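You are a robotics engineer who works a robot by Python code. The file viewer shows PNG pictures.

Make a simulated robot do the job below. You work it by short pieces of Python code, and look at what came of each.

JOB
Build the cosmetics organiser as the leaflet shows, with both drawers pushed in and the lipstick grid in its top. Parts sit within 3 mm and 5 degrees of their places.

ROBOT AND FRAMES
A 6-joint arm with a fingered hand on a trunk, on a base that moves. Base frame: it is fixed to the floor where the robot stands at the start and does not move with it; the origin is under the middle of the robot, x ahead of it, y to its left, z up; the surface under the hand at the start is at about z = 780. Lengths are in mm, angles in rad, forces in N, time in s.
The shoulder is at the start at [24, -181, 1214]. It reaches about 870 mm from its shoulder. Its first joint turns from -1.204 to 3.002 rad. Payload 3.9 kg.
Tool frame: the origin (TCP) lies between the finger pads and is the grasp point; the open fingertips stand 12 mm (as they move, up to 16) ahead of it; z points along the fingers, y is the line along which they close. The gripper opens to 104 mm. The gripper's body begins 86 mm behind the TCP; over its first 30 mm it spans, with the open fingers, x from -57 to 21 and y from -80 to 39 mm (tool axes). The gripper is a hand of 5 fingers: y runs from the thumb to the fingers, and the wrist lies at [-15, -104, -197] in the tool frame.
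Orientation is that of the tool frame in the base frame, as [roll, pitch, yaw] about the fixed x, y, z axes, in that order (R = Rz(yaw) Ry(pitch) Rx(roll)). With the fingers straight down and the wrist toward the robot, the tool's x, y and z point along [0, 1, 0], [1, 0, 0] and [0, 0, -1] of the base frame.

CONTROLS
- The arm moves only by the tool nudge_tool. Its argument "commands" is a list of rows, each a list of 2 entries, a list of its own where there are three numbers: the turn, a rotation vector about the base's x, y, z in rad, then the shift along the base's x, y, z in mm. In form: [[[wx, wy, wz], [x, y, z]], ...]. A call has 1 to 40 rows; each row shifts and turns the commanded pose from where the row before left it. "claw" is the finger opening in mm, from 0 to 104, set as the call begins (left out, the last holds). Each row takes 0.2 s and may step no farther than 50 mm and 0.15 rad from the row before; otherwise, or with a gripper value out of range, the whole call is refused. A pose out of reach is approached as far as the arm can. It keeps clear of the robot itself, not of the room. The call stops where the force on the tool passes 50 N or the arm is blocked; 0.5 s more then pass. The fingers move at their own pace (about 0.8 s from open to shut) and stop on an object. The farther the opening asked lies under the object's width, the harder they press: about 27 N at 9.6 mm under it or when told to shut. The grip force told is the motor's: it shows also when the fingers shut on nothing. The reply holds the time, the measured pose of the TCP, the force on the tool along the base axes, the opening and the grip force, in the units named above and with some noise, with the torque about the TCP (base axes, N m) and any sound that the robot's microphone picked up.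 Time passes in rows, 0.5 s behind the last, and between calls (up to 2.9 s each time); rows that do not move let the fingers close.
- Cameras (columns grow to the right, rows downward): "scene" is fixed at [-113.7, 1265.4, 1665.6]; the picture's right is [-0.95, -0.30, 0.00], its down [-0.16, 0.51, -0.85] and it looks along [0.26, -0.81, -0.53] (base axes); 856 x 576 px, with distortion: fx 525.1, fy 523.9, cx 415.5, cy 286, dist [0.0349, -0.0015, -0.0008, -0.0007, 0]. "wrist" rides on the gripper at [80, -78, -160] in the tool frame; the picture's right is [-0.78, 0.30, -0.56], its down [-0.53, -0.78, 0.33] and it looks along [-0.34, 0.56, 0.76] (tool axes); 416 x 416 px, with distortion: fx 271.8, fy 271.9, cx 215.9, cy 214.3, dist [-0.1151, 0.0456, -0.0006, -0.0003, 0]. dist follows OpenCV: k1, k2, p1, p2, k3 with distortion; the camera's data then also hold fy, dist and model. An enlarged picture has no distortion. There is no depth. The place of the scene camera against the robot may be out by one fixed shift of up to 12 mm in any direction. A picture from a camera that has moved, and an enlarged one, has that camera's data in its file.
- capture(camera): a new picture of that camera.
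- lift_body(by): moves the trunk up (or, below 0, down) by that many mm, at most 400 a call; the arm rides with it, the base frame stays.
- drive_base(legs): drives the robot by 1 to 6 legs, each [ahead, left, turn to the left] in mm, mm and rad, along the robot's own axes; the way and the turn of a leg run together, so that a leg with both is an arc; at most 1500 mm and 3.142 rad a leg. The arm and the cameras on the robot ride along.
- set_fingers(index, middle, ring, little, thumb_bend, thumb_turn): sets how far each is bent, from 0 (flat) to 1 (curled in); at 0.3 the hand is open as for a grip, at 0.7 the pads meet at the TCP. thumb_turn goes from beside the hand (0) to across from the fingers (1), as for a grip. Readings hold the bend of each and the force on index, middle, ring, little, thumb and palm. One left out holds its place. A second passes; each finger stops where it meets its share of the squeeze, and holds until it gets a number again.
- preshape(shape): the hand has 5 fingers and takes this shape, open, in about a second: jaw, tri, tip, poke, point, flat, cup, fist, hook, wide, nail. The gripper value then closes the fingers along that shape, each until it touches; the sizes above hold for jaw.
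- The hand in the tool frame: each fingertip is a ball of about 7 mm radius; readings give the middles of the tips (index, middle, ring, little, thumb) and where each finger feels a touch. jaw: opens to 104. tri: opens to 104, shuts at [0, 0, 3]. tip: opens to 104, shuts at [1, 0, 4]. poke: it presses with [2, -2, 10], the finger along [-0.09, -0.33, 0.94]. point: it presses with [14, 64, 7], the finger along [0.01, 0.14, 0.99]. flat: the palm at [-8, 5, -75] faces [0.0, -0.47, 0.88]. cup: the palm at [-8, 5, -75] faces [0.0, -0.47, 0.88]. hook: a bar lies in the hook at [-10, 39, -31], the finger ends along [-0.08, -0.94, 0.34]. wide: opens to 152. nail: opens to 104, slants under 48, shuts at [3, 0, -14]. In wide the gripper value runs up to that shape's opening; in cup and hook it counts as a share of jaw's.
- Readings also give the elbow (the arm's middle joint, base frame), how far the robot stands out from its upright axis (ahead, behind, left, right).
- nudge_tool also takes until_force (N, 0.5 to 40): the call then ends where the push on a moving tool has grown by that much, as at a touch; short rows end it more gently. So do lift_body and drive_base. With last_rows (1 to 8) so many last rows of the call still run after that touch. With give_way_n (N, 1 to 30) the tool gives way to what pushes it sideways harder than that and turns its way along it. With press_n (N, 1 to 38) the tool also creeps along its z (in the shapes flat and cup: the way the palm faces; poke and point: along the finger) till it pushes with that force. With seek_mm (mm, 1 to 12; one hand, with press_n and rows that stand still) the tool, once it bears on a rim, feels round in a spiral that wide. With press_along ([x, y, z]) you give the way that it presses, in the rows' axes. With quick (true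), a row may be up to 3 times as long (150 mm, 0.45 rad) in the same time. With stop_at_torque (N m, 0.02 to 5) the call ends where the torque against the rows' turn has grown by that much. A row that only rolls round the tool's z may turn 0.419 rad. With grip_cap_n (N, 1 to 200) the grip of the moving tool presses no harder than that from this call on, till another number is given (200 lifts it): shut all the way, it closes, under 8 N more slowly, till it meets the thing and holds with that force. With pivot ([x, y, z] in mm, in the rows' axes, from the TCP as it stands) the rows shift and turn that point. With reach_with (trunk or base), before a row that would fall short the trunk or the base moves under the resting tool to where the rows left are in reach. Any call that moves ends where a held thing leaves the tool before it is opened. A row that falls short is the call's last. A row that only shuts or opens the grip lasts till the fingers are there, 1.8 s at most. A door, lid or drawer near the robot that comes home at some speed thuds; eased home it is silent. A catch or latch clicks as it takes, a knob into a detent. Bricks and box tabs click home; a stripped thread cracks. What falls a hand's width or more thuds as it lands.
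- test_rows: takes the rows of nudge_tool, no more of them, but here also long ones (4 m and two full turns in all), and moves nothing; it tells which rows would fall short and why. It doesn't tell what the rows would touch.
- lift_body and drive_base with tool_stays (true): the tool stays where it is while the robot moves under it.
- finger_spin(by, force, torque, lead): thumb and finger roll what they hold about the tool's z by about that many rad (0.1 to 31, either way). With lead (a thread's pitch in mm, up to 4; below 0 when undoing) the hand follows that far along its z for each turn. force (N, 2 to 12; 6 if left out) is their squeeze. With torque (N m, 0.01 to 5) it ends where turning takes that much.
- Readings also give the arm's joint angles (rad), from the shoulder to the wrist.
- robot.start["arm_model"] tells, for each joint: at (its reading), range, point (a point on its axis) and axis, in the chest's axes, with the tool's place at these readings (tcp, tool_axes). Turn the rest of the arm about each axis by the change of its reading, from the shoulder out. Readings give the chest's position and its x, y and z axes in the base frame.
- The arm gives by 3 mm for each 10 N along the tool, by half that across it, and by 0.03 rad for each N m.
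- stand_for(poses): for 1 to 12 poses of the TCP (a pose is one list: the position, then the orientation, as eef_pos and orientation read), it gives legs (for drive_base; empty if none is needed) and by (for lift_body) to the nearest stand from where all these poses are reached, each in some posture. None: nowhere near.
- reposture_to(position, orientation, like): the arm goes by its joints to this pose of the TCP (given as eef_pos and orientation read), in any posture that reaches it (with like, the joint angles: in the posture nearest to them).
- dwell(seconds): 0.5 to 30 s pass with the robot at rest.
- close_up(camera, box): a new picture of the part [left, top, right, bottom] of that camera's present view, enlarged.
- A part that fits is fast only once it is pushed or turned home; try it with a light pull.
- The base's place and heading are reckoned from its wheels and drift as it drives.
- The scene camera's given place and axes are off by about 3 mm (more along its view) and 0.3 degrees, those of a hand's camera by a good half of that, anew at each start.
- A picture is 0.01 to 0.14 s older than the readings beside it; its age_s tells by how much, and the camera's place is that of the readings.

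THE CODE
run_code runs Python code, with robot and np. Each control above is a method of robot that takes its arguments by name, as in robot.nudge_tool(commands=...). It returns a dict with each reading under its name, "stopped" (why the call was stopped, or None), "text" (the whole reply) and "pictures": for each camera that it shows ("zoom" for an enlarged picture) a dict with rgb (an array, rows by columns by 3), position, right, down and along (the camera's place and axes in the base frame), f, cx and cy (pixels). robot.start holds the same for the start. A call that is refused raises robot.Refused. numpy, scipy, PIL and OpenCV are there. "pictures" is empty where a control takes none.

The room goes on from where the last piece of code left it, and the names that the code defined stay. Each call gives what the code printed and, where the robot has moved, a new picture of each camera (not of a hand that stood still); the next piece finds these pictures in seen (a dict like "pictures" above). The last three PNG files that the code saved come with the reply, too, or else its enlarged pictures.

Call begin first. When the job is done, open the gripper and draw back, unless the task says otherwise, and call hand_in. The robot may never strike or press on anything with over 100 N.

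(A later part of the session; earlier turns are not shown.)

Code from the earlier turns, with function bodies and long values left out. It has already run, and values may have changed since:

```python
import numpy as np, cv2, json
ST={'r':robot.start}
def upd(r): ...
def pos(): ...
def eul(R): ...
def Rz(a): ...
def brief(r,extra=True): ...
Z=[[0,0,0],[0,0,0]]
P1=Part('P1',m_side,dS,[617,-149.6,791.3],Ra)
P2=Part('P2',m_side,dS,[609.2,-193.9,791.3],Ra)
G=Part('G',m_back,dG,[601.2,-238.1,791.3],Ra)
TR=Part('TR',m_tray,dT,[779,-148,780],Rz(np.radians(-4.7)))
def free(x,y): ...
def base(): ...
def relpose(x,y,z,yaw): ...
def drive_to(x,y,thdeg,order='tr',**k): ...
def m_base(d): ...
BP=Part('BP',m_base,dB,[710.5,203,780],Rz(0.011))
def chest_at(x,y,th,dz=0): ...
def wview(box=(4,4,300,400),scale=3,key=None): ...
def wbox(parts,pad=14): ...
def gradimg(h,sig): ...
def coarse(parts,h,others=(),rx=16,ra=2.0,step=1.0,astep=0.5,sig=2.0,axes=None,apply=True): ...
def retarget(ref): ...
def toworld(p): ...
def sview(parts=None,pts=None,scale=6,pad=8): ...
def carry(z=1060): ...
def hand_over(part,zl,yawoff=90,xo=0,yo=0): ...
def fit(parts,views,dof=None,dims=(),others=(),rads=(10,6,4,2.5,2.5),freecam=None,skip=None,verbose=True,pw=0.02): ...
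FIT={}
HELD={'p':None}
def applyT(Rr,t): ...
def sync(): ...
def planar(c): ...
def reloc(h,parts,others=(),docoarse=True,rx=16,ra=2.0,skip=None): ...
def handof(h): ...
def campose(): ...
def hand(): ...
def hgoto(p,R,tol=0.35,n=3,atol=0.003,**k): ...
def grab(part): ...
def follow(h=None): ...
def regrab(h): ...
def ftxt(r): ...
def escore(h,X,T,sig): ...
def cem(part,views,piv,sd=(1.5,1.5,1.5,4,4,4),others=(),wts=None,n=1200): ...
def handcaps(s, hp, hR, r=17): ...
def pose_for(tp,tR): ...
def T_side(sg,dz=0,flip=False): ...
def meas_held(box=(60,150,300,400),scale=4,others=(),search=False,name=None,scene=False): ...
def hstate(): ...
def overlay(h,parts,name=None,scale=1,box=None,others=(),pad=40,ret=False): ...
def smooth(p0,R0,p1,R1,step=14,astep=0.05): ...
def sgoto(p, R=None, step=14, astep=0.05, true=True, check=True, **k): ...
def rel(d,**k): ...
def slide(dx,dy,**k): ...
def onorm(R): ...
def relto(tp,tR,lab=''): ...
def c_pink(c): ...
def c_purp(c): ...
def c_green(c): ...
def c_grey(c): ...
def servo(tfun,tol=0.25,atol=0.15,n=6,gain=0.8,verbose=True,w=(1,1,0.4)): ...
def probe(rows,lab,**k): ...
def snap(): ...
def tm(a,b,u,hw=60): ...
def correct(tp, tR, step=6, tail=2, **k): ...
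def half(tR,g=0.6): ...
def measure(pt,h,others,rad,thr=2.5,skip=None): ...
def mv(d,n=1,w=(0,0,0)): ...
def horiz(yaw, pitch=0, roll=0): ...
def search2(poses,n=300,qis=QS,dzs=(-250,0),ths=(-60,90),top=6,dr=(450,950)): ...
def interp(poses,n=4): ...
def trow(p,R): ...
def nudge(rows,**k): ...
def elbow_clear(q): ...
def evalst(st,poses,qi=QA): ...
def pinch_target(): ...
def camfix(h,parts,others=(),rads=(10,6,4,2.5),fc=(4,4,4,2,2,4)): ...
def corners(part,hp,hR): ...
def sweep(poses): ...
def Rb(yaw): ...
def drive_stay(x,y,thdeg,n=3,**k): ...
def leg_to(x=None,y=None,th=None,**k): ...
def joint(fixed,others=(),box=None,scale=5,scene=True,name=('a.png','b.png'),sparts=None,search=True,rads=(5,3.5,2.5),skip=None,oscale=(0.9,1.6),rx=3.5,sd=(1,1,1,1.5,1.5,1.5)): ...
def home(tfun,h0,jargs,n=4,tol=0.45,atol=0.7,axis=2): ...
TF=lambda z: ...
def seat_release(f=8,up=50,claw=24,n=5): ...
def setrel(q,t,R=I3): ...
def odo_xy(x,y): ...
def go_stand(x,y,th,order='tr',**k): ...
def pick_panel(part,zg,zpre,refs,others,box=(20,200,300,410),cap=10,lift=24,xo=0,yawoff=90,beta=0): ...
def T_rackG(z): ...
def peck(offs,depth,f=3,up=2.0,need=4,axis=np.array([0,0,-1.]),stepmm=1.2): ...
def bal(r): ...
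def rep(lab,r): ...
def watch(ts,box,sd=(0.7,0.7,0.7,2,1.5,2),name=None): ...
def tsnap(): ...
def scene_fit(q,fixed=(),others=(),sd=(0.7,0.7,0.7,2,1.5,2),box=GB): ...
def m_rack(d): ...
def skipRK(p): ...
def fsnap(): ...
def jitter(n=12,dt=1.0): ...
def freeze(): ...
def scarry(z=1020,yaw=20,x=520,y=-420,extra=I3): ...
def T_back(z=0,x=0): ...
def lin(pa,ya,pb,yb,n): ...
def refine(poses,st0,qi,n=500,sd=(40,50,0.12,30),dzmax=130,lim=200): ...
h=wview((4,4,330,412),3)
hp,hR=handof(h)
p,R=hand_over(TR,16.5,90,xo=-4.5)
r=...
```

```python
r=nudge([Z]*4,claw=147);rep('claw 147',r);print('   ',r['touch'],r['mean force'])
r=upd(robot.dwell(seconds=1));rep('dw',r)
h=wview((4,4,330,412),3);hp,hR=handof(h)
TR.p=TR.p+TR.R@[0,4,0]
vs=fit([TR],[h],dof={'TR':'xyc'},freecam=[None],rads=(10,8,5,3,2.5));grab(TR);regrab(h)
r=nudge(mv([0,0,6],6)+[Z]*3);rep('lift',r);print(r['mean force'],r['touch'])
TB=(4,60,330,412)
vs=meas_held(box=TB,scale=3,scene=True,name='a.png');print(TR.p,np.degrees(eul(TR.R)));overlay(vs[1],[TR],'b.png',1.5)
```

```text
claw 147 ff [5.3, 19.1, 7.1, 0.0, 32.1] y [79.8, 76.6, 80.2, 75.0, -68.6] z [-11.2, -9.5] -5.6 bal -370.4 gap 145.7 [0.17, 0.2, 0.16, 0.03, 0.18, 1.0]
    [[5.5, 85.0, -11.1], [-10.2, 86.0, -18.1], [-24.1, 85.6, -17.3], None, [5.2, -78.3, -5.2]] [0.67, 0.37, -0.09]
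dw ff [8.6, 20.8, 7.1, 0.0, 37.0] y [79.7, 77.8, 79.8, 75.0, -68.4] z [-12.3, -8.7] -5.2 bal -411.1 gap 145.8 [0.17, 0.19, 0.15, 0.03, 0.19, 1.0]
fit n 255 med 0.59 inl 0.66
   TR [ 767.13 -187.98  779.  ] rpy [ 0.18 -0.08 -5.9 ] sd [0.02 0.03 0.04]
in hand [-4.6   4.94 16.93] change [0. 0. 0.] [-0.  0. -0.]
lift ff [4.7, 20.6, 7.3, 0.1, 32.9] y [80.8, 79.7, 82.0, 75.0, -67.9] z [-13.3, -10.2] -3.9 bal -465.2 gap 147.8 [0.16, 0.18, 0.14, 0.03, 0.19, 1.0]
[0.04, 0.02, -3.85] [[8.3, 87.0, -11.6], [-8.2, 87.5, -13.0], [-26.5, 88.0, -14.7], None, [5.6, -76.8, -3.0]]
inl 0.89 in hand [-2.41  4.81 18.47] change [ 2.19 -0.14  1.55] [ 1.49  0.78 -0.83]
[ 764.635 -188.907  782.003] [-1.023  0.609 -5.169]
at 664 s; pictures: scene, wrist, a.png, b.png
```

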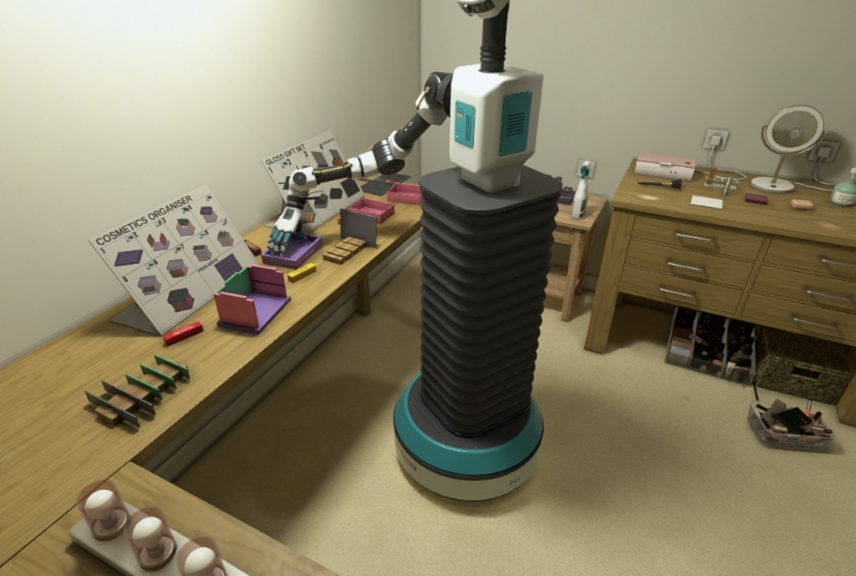

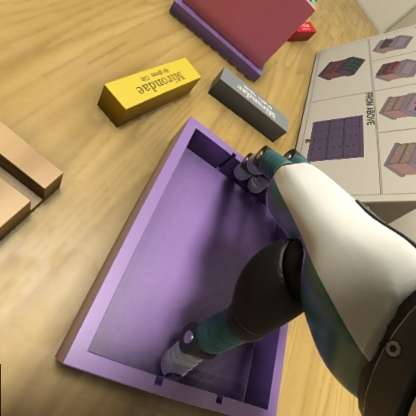

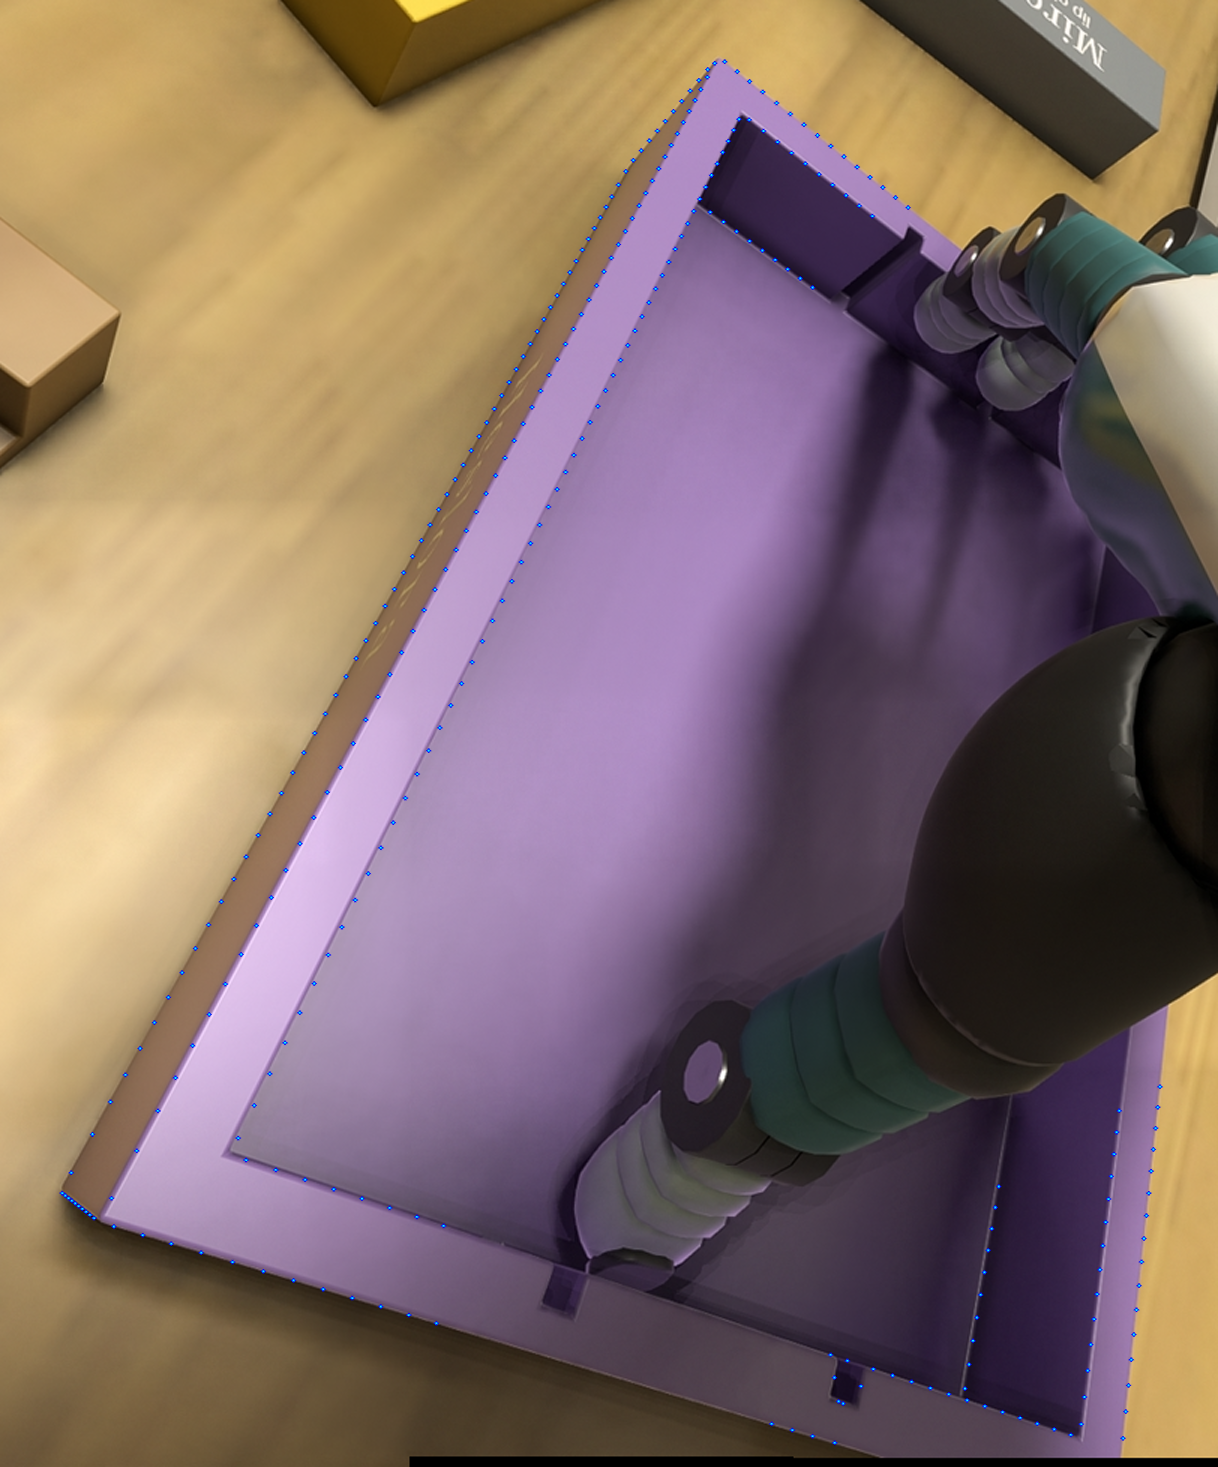

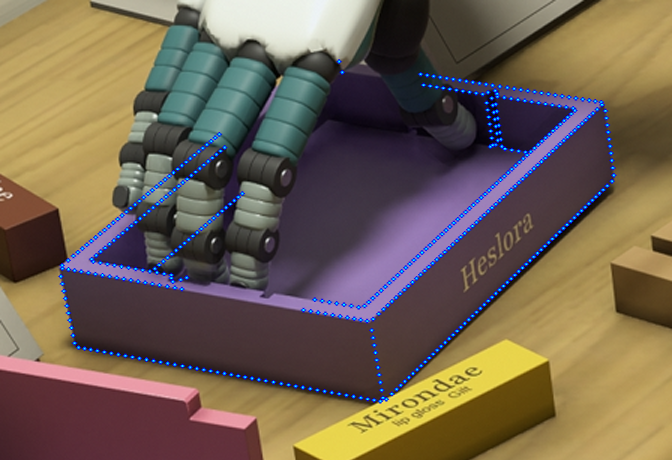

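```python
r=upd(robot.set_fingers(little=0.05));rep('frozen',r);print(r['touch'],r['fingertips'][4])
vs=meas_held(box=TB,scale=3,scene=True)
r=nudge(mv([0,0,4],4)+[Z]*3);rep('lift',r);print(r['mean force'],r['touch'])
vs=meas_held(box=TB,scale=3,scene=True);print(TR.p,np.degrees(eul(TR.R)))
r=upd(robot.dwell(seconds=5));rep('dw',r);print(r['mean force'],r['touch'],r['fingertips'][4])
vs=meas_held(box=TB,scale=3,scene=True,name='a.png');print(TR.p,np.degrees(eul(TR.R)));overlay(vs[1],[TR],'b.png',1.5)
```

```text
frozen ff [2.8, 8.9, 2.2, 0.1, 13.8] y [82.4, 82.0, 83.9, 74.1, -65.9] z [-12.8, -12.0] -2.6 bal -179.1 gap 133.5 [0.14, 0.16, 0.12, 0.04, 0.19, 1.0]
[[10.1, 88.9, -9.1], [-6.2, 90.1, -13.2], [-24.5, 90.7, -14.3], None, [5.8, -74.5, -2.0]] [2.2, -65.9, -2.6]
inl 0.86 in hand [-2.7   7.15 19.34] change [-0.29  2.34  0.87] [-0.52 -0.49 -0.12]
lift ff [2.7, 8.8, 2.1, 0.1, 13.7] y [82.4, 82.0, 83.9, 74.1, -65.9] z [-12.8, -12.0] -2.6 bal -175.1 gap 133.5 [0.14, 0.16, 0.12, 0.04, 0.19, 1.0]
[0.04, 0.0, -4.1] [[9.6, 88.4, -9.2], [-7.0, 89.4, -13.0], [-24.7, 90.2, -14.2], None, [5.8, -75.4, -2.1]]
inl 0.89 in hand [-2.53  6.86 19.17] change [ 0.18 -0.29 -0.17] [ 0.05  0.18 -0.07]
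[ 765.428 -186.562  786.607] [-0.707  0.411 -5.015]
dw ff [2.8, 8.7, 2.0, 0.0, 13.8] y [82.4, 82.0, 83.9, 74.1, -65.9] z [-12.8, -12.0] -2.6 bal -165.1 gap 133.5 [0.14, 0.16, 0.12, 0.04, 0.19, 1.0]
[-0.04, 0.05, -4.27] [[10.7, 88.5, -9.3], [-7.3, 90.1, -13.2], [-22.8, 90.4, -13.3], None, [6.4, -75.3, -1.7]] [2.2, -65.9, -2.6]
inl 0.89 in hand [-2.53  6.85 19.16] change [ 0.   -0.01 -0.02] [0.   0.   0.01]
[ 764.462 -185.663  785.629] [-0.667  0.384 -4.973]
at 672 s; pictures: scene, wrist, a.png, b.png
```

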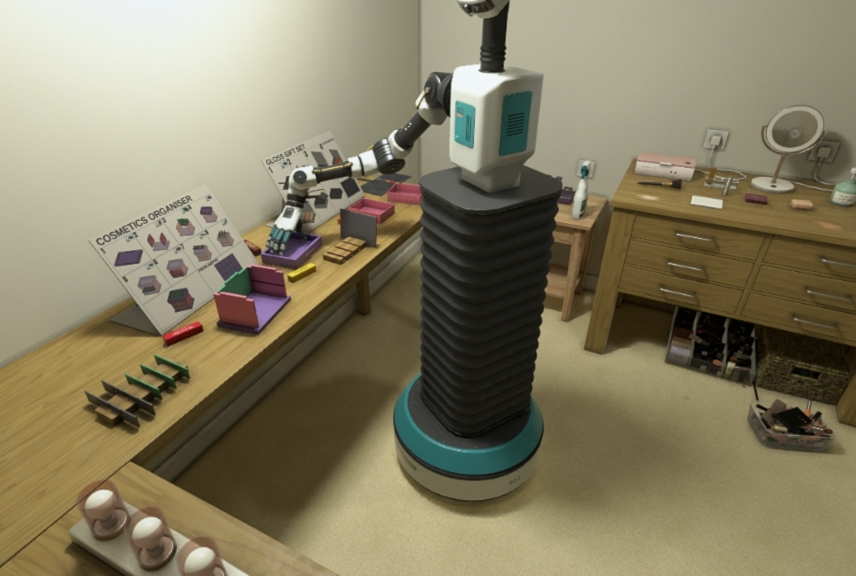

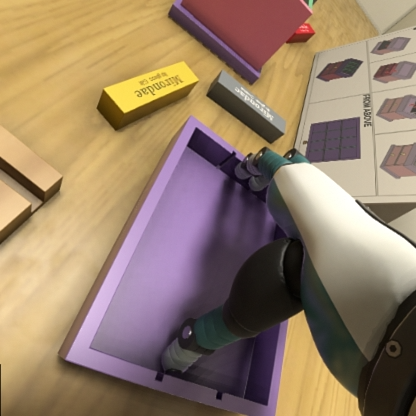

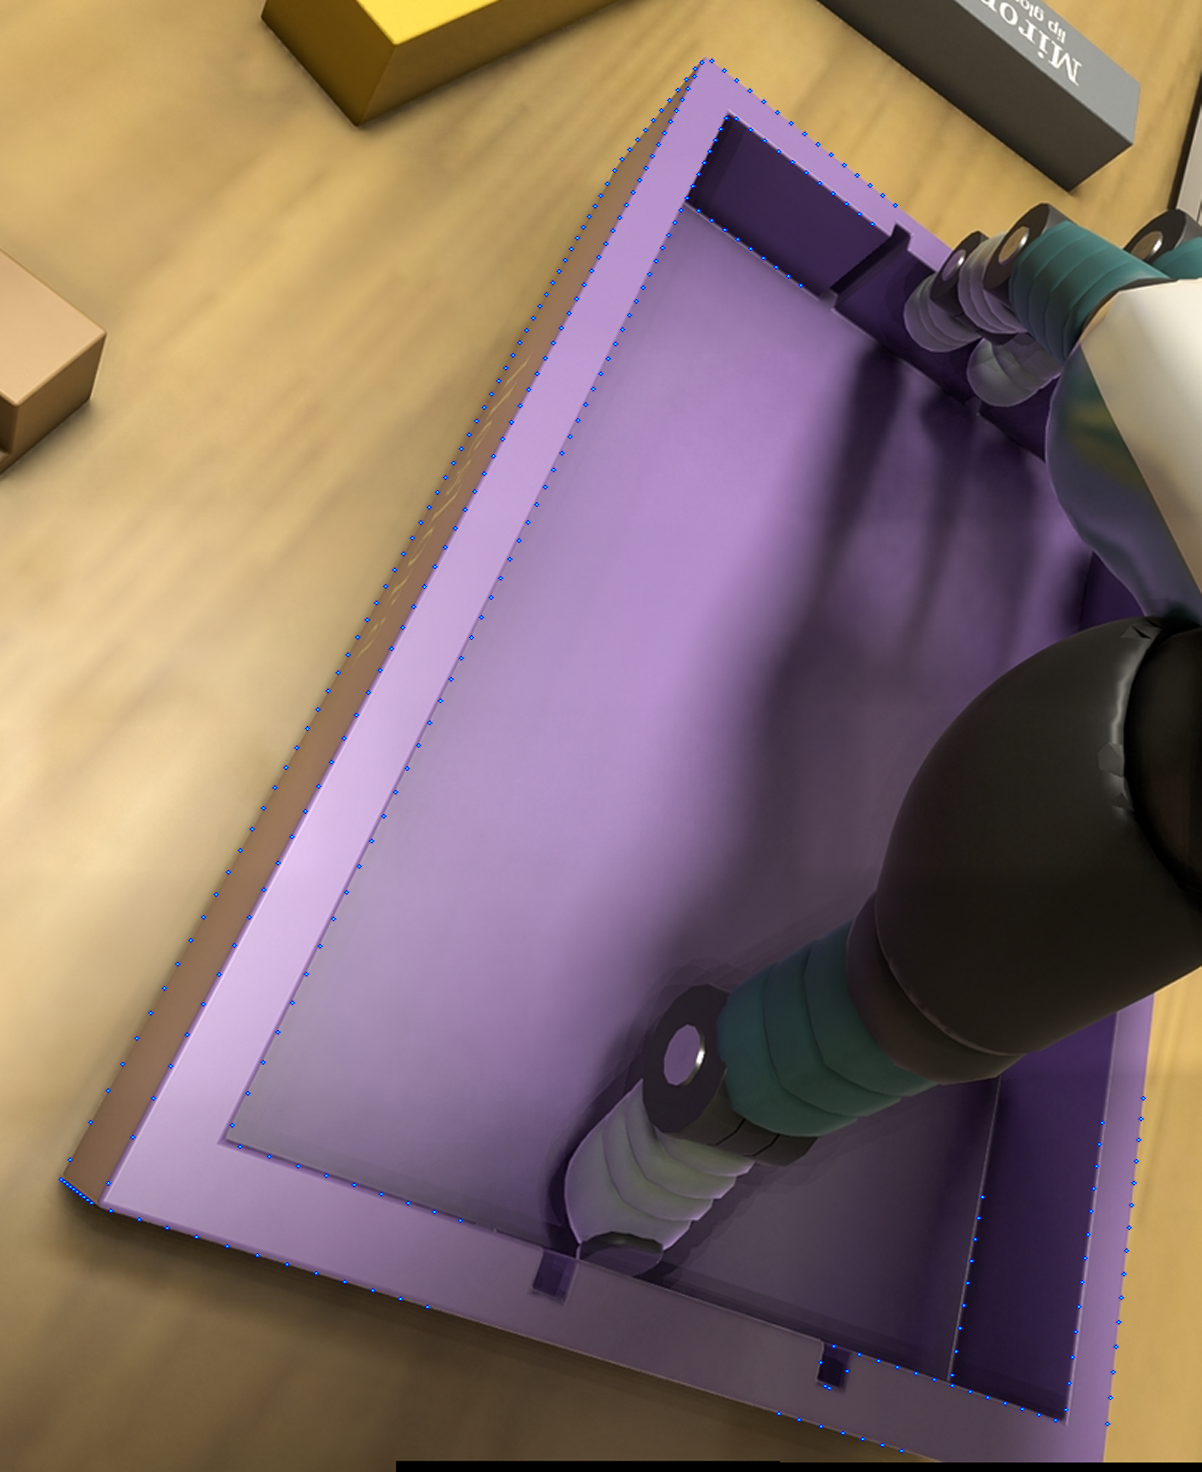

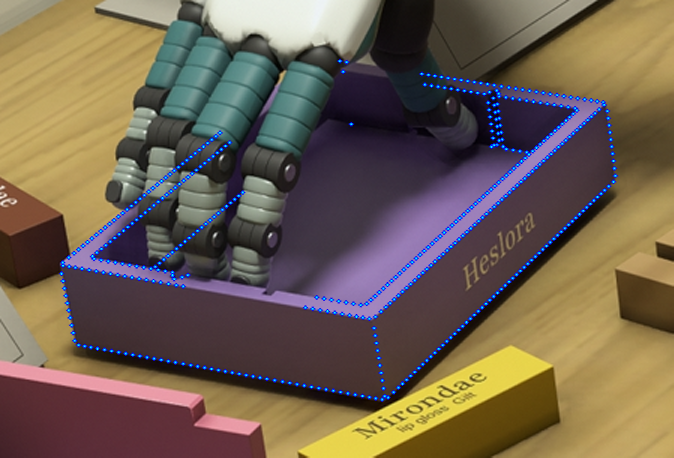

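```python
r=nudge(mv([0,0,12])+mv([0,0,-12])+mv([0,0,12])+mv([0,0,-12])+[Z]+mv([0,12,0])+mv([0,-12,0])+mv([-10,0,0])+mv([10,0,0])+[Z]*3);rep('shake',r);print(r['mean force'],r['touch'])
vs=meas_held(box=TB,scale=3,scene=True);print(TR.p,np.degrees(eul(TR.R)))
r=upd(robot.dwell(seconds=8));rep('dw',r)
vs=meas_held(box=TB,scale=3,scene=True);print(TR.p,np.degrees(eul(TR.R)))
```

```text
shake ff [2.9, 8.8, 1.6, 0.0, 13.5] y [82.4, 82.0, 83.9, 74.1, -65.9] z [-12.8, -12.0] -2.6 bal -153.8 gap 133.5 [0.14, 0.16, 0.12, 0.04, 0.18, 1.0]
[0.12, -0.21, -4.1] [[10.9, 89.3, -9.7], [-7.0, 90.1, -13.0], [-23.6, 89.7, -12.9], None, [6.0, -74.6, -2.2]]
inl 0.93 in hand [-1.34  6.69 19.7 ] change [ 1.19 -0.16  0.54] [ 0.18  2.25 -0.25]
[ 763.807 -185.312  786.149] [-0.782  2.564 -4.747]
dw ff [2.9, 8.9, 1.7, 0.0, 13.4] y [82.4, 82.0, 83.9, 74.1, -65.9] z [-12.8, -12.0] -2.6 bal -158.2 gap 133.5 [0.14, 0.16, 0.12, 0.04, 0.18, 1.0]
inl 0.93 in hand [-1.35  6.69 19.71] change [-0.01  0.    0.  ] [-0.01 -0.01  0.  ]
[ 763.728 -185.241  786.139] [-0.776  2.55  -4.759]
at 683 s; pictures: scene, wrist, 2103_zoom.png, 2104_zoom.png, 2105_zoom.png
```

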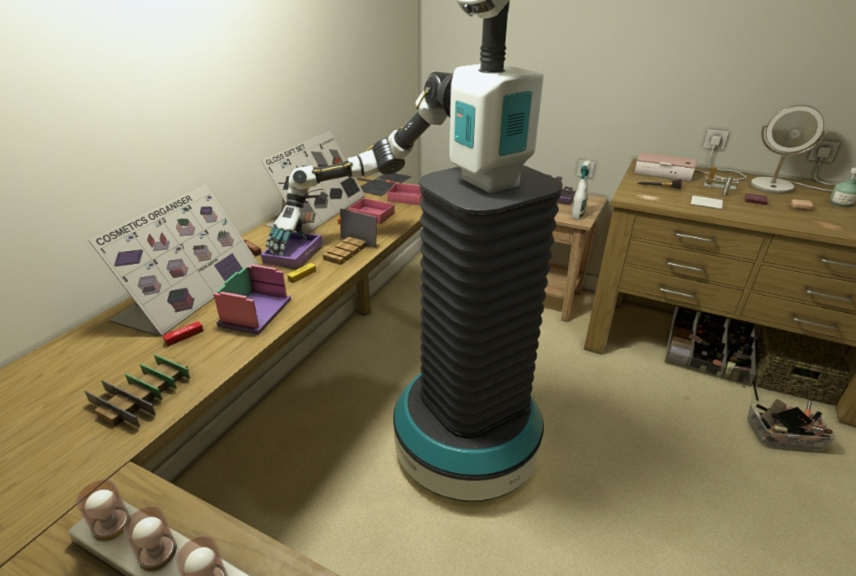

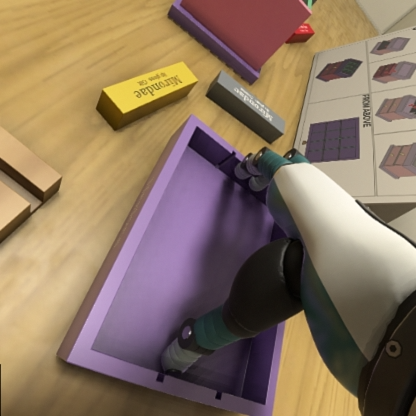

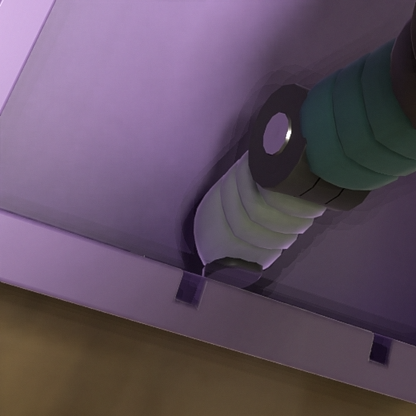

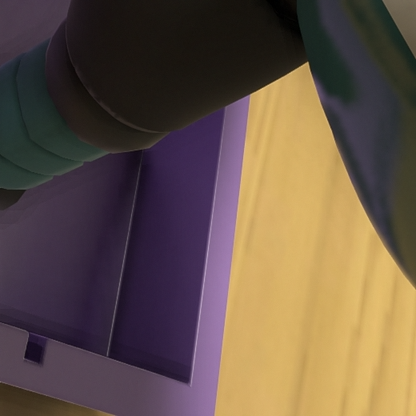

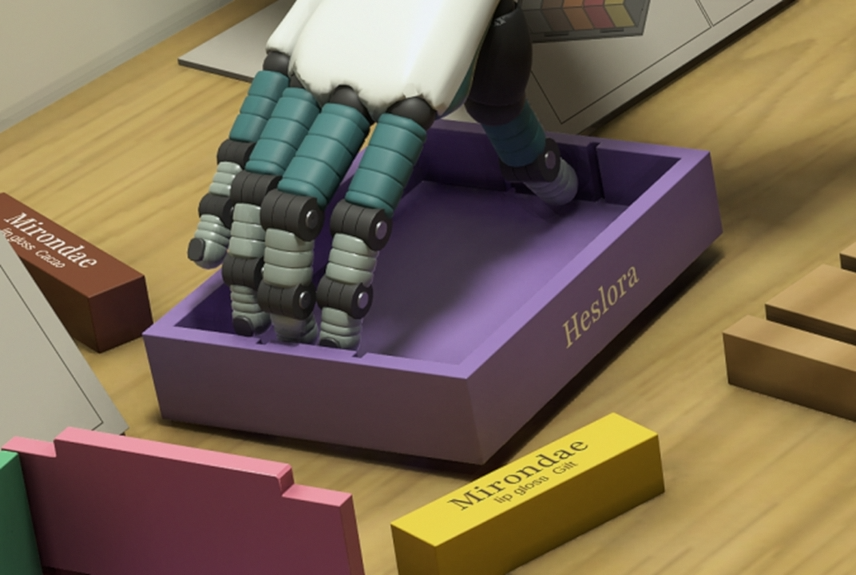

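```python
yaw=eul(TR.R)[2];tp=TR.p.copy();tp[2]=783;correct(tp,Rz(yaw),step=3)
r=nudge(mv([0,0,-6],8),until_force=4.5);print(r['stopped'],r['force'],pos())
r=nudge([Z]*3);print(r['mean force'])
vs=meas_held(box=TB,scale=3,scene=True);print(TR.p,np.degrees(eul(TR.R)))
r=upd(robot.set_fingers(index=0.2,middle=0.25,ring=0.19,little=0.05));rep('loose',r);print(r['fingertips'],r['touch'],r['force'])
```

```text
stopped in row 8: the force on the tool changed by as much as was asked; the commanded pose now lies on the row's line, as far along as the tool got [0.7, -0.2, -3.6] [ 759.8 -193.4  799.4]
[0.04, 0.17, -3.2]
inl 0.90 in hand [-1.24  6.46 19.6 ] change [ 0.11 -0.23 -0.1 ] [ 0.17 -0.01  0.01]
[ 763.464 -184.579  779.82 ] [-0.002  0.285 -4.727]
loose ff [1.7, 3.0, 2.9, 0.1, 8.2] y [78.2, 78.2, 80.2, 74.1, -71.8] z [-9.1, -6.8] -5.7 bal -125.2 gap 133.4 [0.18, 0.19, 0.15, 0.04, 0.12, 1.0]
[[8.6, 78.2, -9.1], [-11.0, 78.2, -6.8], [-30.3, 80.2, -13.4], [-50.4, 74.1, -33.0], [1.8, -71.8, -5.7]] [[11.0, 84.5, -5.9], [-8.1, 85.5, -8.3], [-25.8, 86.6, -10.9], None, [7.1, -79.8, -5.2]] [0.5, 1.4, 0.2]
at 688 s; pictures: scene, wrist, 2120_zoom.png, 2121_zoom.png, 2122_zoom.png
```

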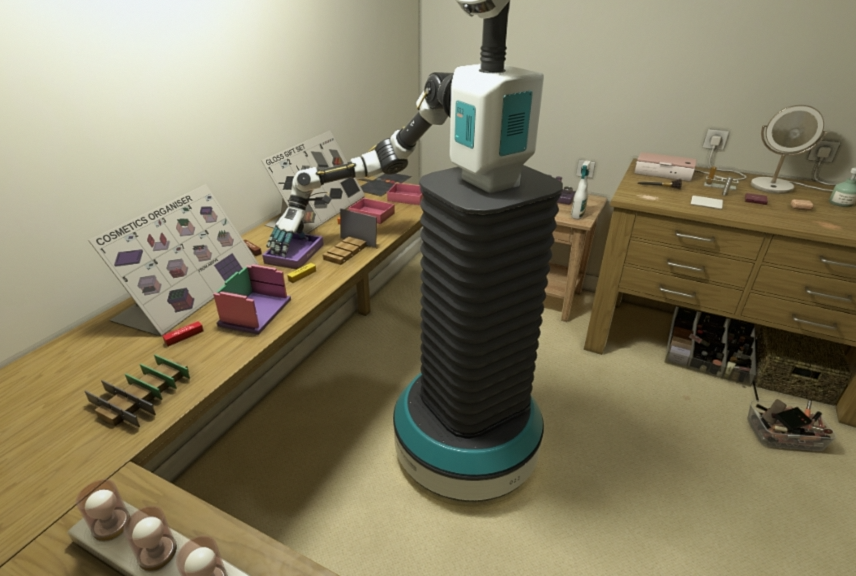

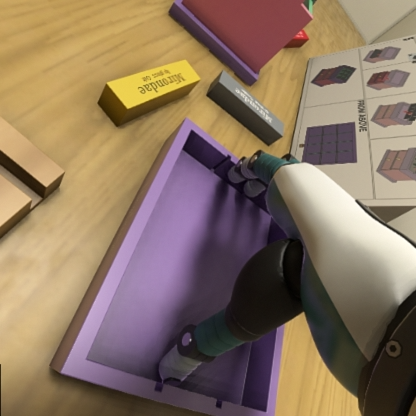

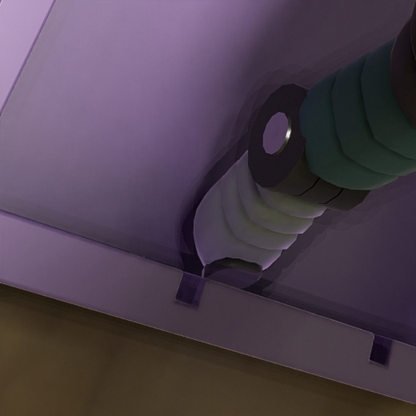

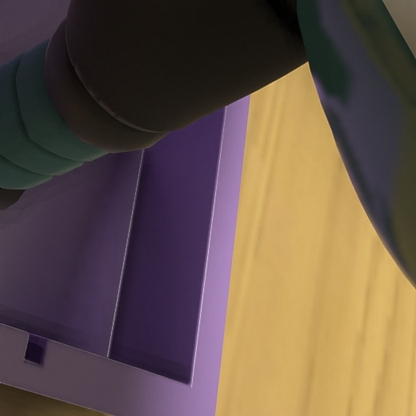

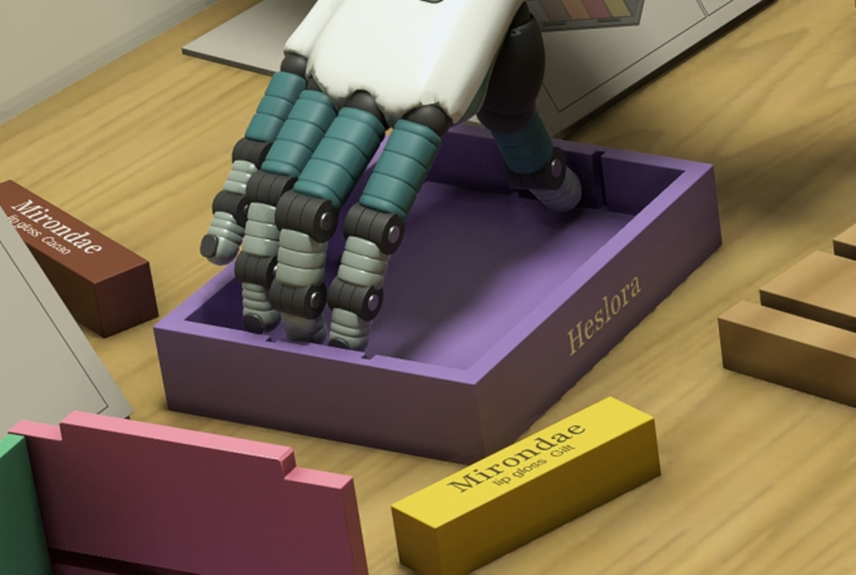

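```python
vs=meas_held(box=TB,scale=3,scene=True);print(TR.p,np.degrees(eul(TR.R)))
def depths(r):
    T=np.array(r['fingertips']);L=(T-HELD['t'])@HELD['R'];print('tip centres in tray frame',L.round(1).tolist())
depths(ST['r'])
hp,hR=hand();piv=hR@np.array([7,-80,-5.])
ax=hR[:,0];arm=hR@np.array([0,160,0.]);s1=1 if np.cross(ax,arm)[2]<0 else -1
ay=hR[:,1];arm=hR@np.array([-30,0,0.]);s2=1 if np.cross(ay,arm)[2]<0 else -1
w=ax*s1*np.radians(2.4)+ay*s2*np.radians(4)
r=nudge(mv([0,0,0],8,w)+[Z]*3,pivot=[float(a) for a in piv]);rep('tip',r);print(r['mean force'],r['touch'])
h=wview(TB,3);s=sview([TR],pad=12);hp,hR=handof(h);handcaps(s,hp,hR)
TR.p[2]=779.3;TR.R=Rz(eul(TR.R)[2])
vs=fit([TR],[h,s],freecam=[None,(1,0.2)],rads=(8,5,3,2.5));regrab(h);depths(r);overlay(h,[TR],'a.png',1);overlay(vs[1],[TR],'b.png',1.5)
```

```text
inl 0.83 in hand [ 0.6   7.24 18.53] change [ 1.84  0.78 -1.07] [ 0.95  0.35 -0.73]
[ 762.026 -184.008  782.249] [-0.284  0.223 -4.139]
tip centres in tray frame [[-5.7, 70.4, 29.5], [14.0, 69.4, 28.3], [33.0, 70.1, 36.0], [51.6, 62.3, 56.4], [-6.9, -79.5, 21.5]]
tip ff [0.0, 6.1, 4.8, 0.1, 9.9] y [76.1, 76.2, 80.2, 74.5, -71.8] z [-8.1, -5.9] -5.7 bal -236.2 gap 132.3 [0.19, 0.21, 0.16, 0.01, 0.12, 1.0]
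[0.92, -0.48, 3.13] [None, [-10.4, 85.3, -17.3], [-26.0, 86.2, -15.4], None, [6.7, -79.6, -6.0]]
fit n 560 med 0.26 inl 0.91
   TR [ 762.08 -186.36  780.41] rpy [-1.18  0.14 -4.07] sd [0.05 0.04 0.08 0.07 0.09 0.05]
   cam 1 [ 1.75  1.81 -1.66  0.16 -0.    0.17]
in hand [-1.25  4.65 16.33] change [-1.85 -2.59 -2.2 ] [-0.9  -4.08 -0.4 ]
tip centres in tray frame [[-7.4, 71.6, 25.9], [14.6, 70.4, 23.3], [33.7, 73.1, 29.0], [55.7, 65.6, 51.0], [-7.5, -76.5, 20.7]]
at 690 s; pictures: scene, wrist, a.png, b.png
```

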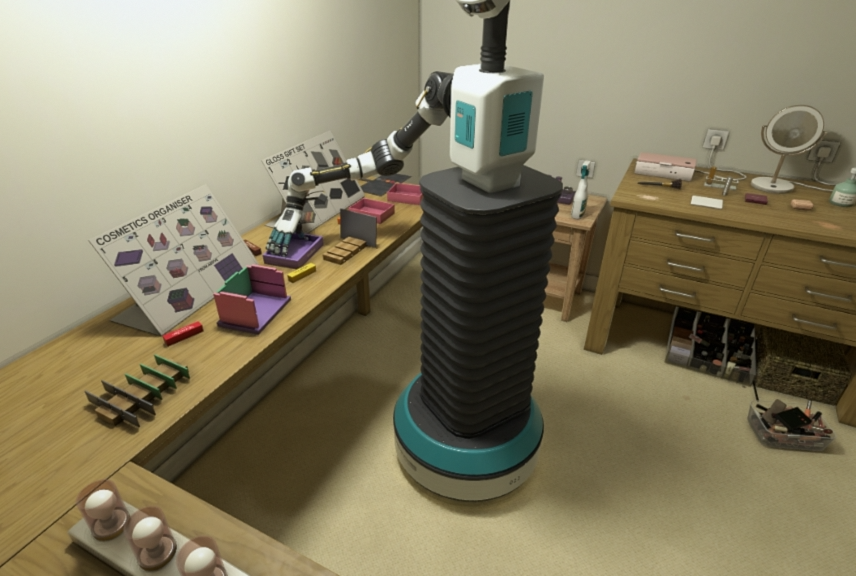

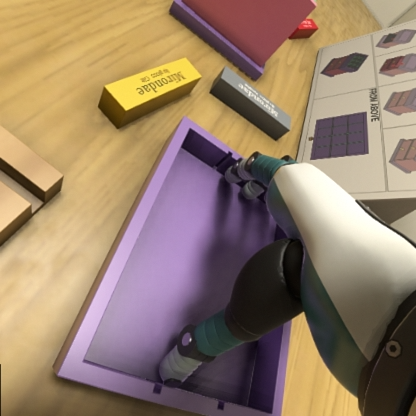

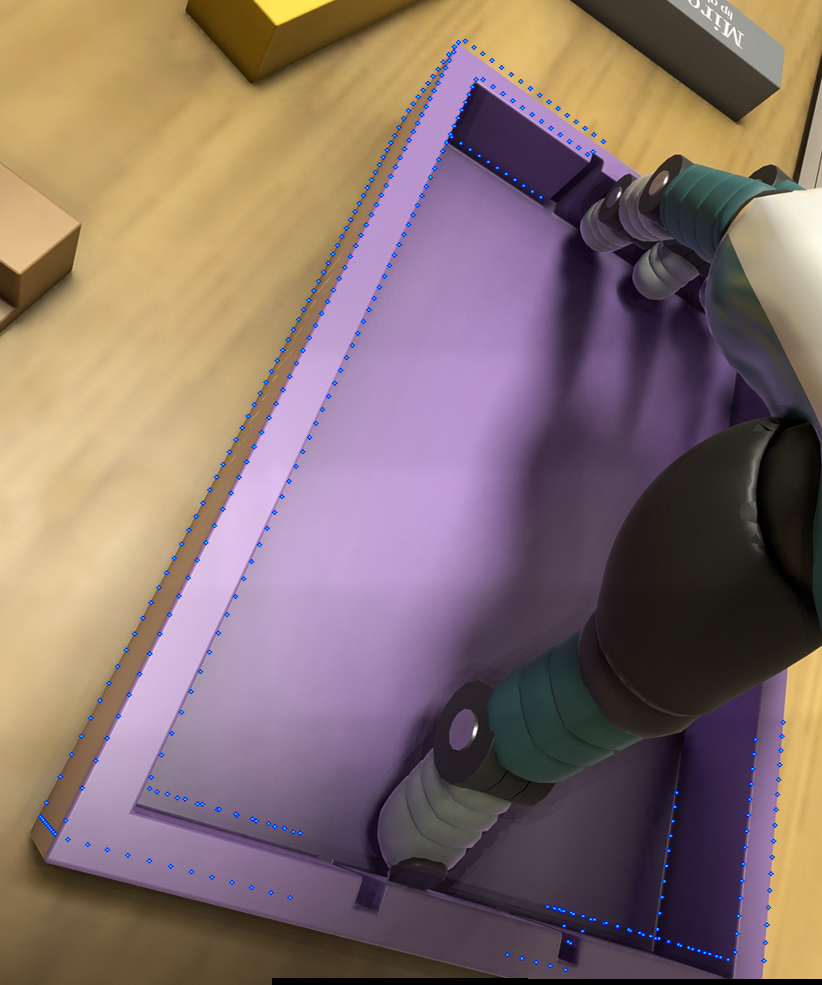

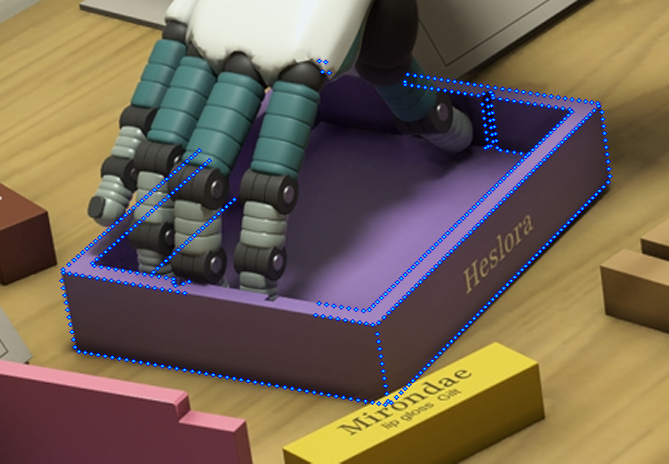

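```python
r=upd(robot.set_fingers(index=0.12,middle=0.17,ring=0.10));rep('spread',r);print(r['touch'],r['force'])
def remeas(name=None,sd=(1.5,2,1.5,1,1,1)):
    h=wview(TB,3);follow(h);s=sview([TR],pad=12);hp,hR=handof(h);handcaps(s,hp,hR);cem(TR,[h],TR.p,sd=sd,n=700)
    vs=fit([TR],[h,s],freecam=[None,(3,0.2)],rads=(5,3,2.5),verbose=False);print('inl %.2f'%FIT['inl'],end=' ');regrab(h);depths(ST['r']);print(TR.p,np.degrees(eul(TR.R)))
    if name: overlay(h,[TR],'a.png',1);overlay(vs[1],[TR],'b.png',1.5)
remeas(1)
```

```text
spread ff [0.5, 0.1, 3.3, 0.0, 2.9] y [79.2, 79.4, 83.8, 74.5, -66.9] z [-9.4, -5.0] -4.2 bal -110.4 gap 132.4 [0.14, 0.18, 0.12, 0.01, 0.02, 1.0]
[[12.5, 88.0, -6.6], None, [-28.6, 91.2, -12.2], None, [6.3, -75.6, -1.4]] [-0.3, -1.0, -0.3]
cem 3.19 [ 1.8  1.8  0.4  2.2 -0.7  0.9]
inl 0.89 in hand [-2.92  6.94 16.02] change [-1.67  2.29 -0.32] [-2.24  0.03 -0.91]
tip centres in tray frame [[-5.7, 73.5, 24.0], [14.2, 72.0, 19.3], [34.9, 75.0, 29.3], [54.9, 64.6, 48.1], [-10.9, -72.8, 21.9]]
[ 763.38  -185.66   779.662] [ 0.016  0.237 -2.945]
at 691 s; pictures: scene, wrist, a.png, b.png
```

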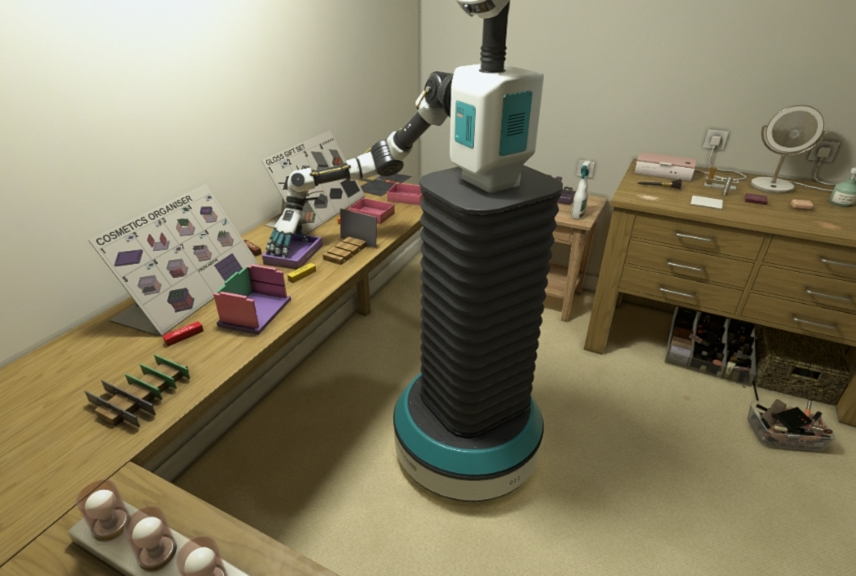

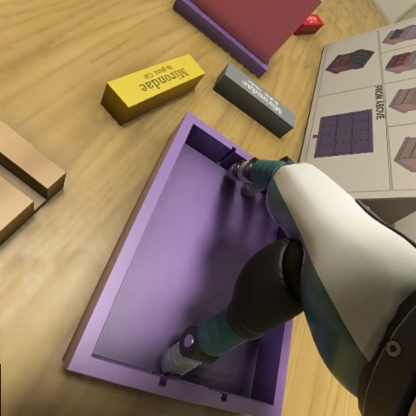

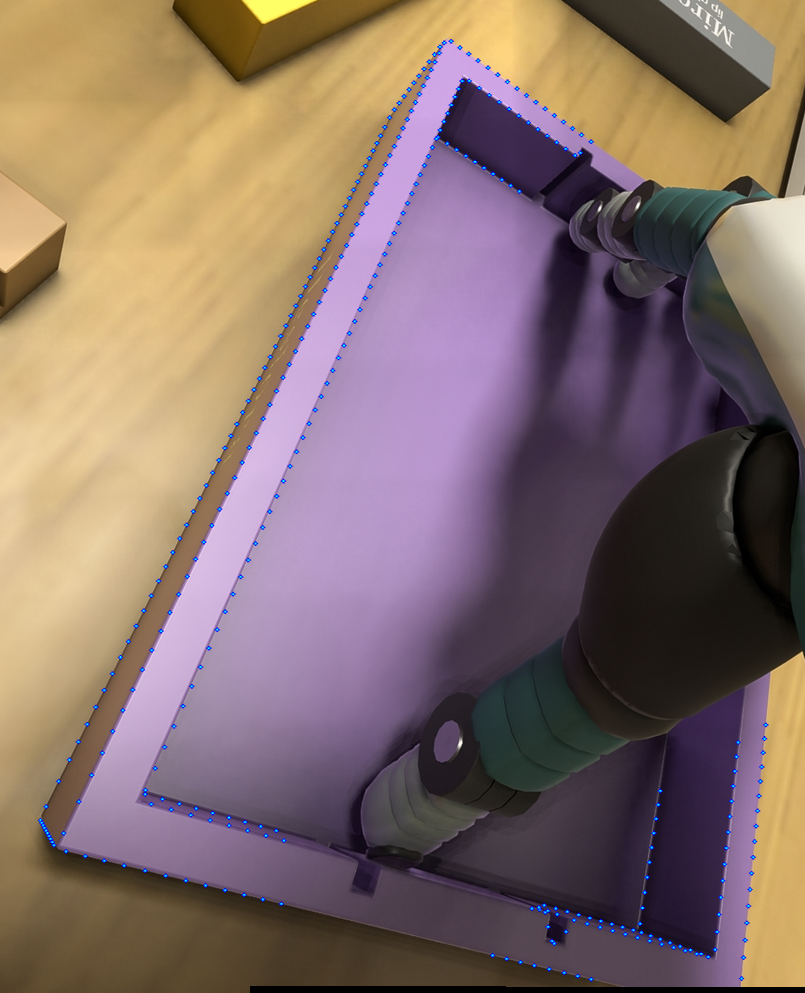

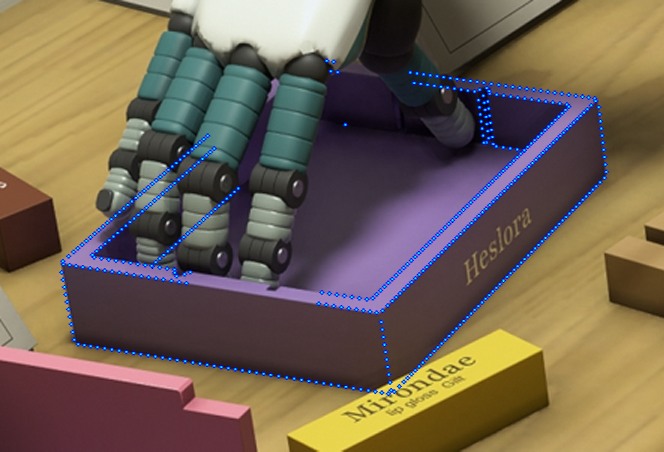

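```python
hp,hR=hand();piv=hR@np.array([0,-75,-3.])
ax=hR[:,0];ay=hR[:,1]
r=nudge(mv([0,0,0],4,ax*s1*np.radians(0.6)+ay*s2*np.radians(2))+[Z]*2,pivot=[float(a) for a in piv]);rep('tip',r)
r=upd(robot.set_fingers(index=0.07,middle=0.13,ring=0.07,thumb_bend=0.0));rep('spread',r);print(r['touch'],r['force'])
remeas(1)
```

```text
tip ff [0.1, 0.2, 2.9, 0.0, 3.0] y [79.2, 80.5, 85.1, 74.5, -67.1] z [-9.4, -6.1] -4.5 bal -95.4 gap 132.2 [0.14, 0.18, 0.12, 0.01, 0.02, 1.0]
spread ff [5.9, 4.3, 3.7, 0.0, 9.4] y [78.9, 79.1, 86.9, 74.5, -66.7] z [-8.1, -2.0] -3.1 bal 27.3 gap 132.7 [0.15, 0.18, 0.1, 0.01, 0.09, 1.0]
[[14.0, 87.3, -6.1], [-14.2, 84.6, 3.8], [-29.7, 93.4, -13.5], None, [-11.9, -75.4, 0.8]] [-0.6, -1.1, 2.0]
cem 1.55 [ 1.  -1.5 -4.8 -2.   5.8  3.9]
inl 0.61 in hand [-5.34  5.83 19.32] change [-2.43 -1.11  3.31] [ 2.81  3.69 -4.24]
tip centres in tray frame [[-5.0, 73.9, 28.7], [14.7, 71.2, 23.6], [36.9, 75.3, 38.7], [53.5, 59.7, 57.7], [-7.8, -72.8, 20.5]]
[ 765.216 -187.581  777.246] [-2.217  6.31   1.009]
at 693 s; pictures: scene, wrist, a.png, b.png
```

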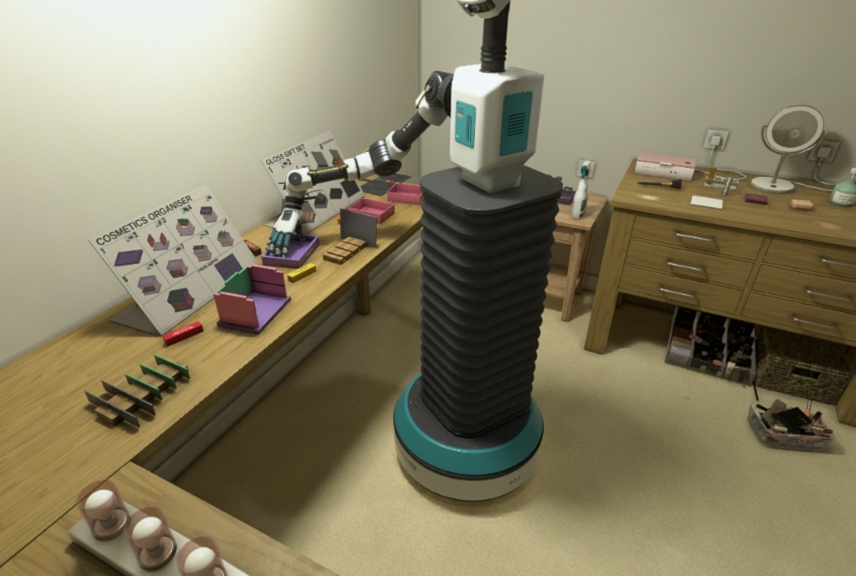

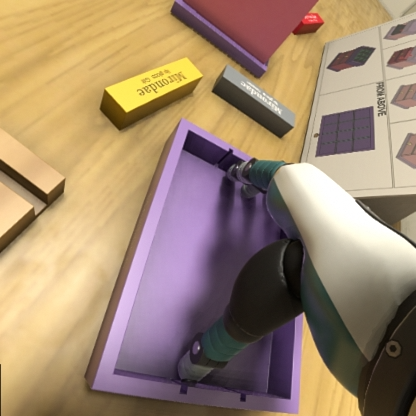

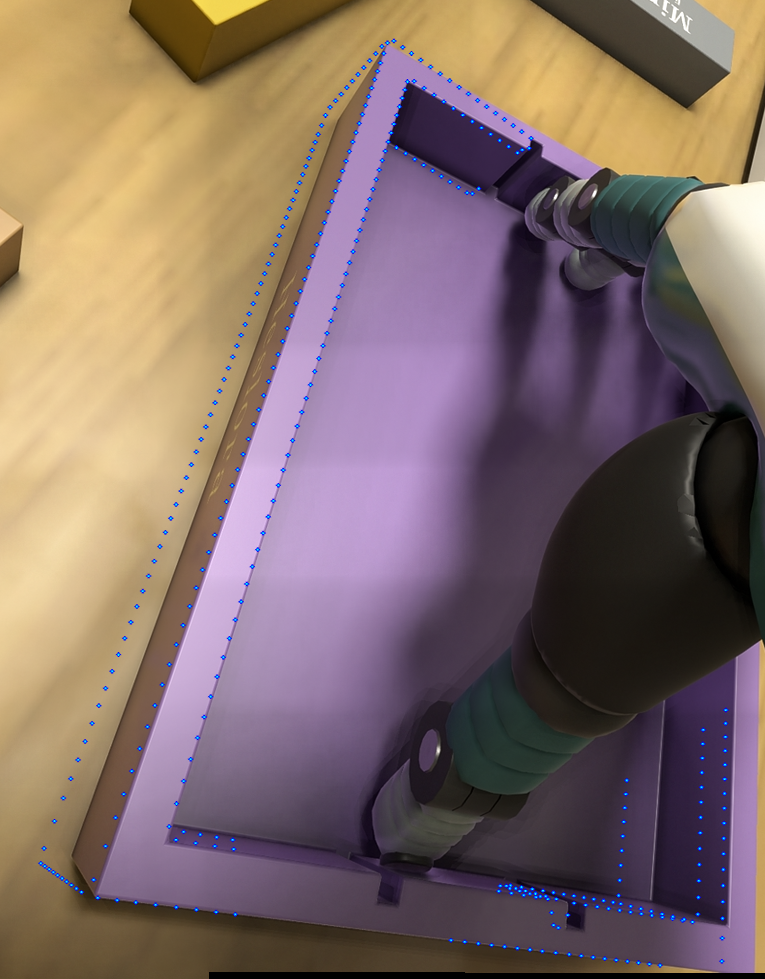

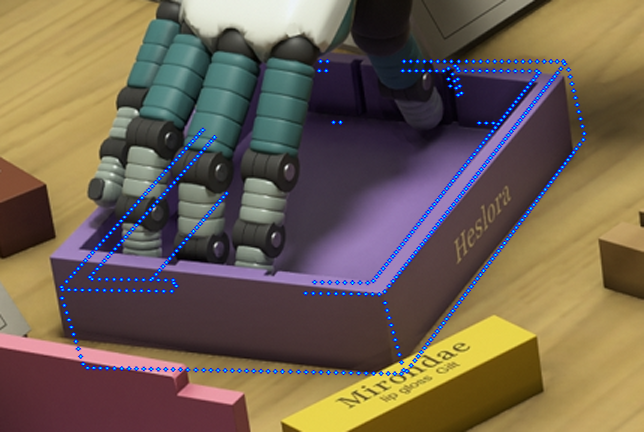

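```python
def flatfit(q,name=1,sd=(5,5,0.01,0.01,0.01,4),z=779.5):
    h=wview(TB,3);s=sview([q],pad=16);hp,hR=handof(h);handcaps(s,hp,hR)
    q.p[2]=z;q.R=Rz(eul(q.R)[2]);cem(q,[h],q.p,sd=sd,n=1500)
    vs=fit([q],[h,s],freecam=[None,(3,0.2)],rads=(5,3,2.5),verbose=False);print('inl %.2f'%FIT['inl'],q.p,np.degrees(eul(q.R)))
    if name: overlay(h,[q],'a.png',1);overlay(vs[1],[q],'b.png',1.5)
    return h
TR.p=np.array([772,-186,779.5]);TR.R=Rz(np.radians(4))
h=flatfit(TR);regrab(h);depths(ST['r']);print(ST['r']['fingertips'])
```

```text
cem 3.12 [-1.8 -0.1  0.  -0.  -0.  -2.1]
inl 0.90 [ 770.374 -186.258  779.616] [-0.048  0.197  1.897]
in hand [-10.14   7.75  16.64] change [-4.8   1.92 -2.69] [-3.05 -5.72 -0.78]
tip centres in tray frame [[-6.3, 73.8, 23.9], [12.7, 70.7, 16.8], [36.4, 75.0, 29.3], [54.8, 59.8, 47.0], [-11.5, -73.0, 21.6]]
[[9.4, 78.9, -8.1], [-10.2, 79.1, -2.0], [-32.2, 86.9, -15.8], [-51.9, 74.5, -34.3], [-9.7, -66.7, -3.1]]
at 693 s; pictures: a.png, b.png
```

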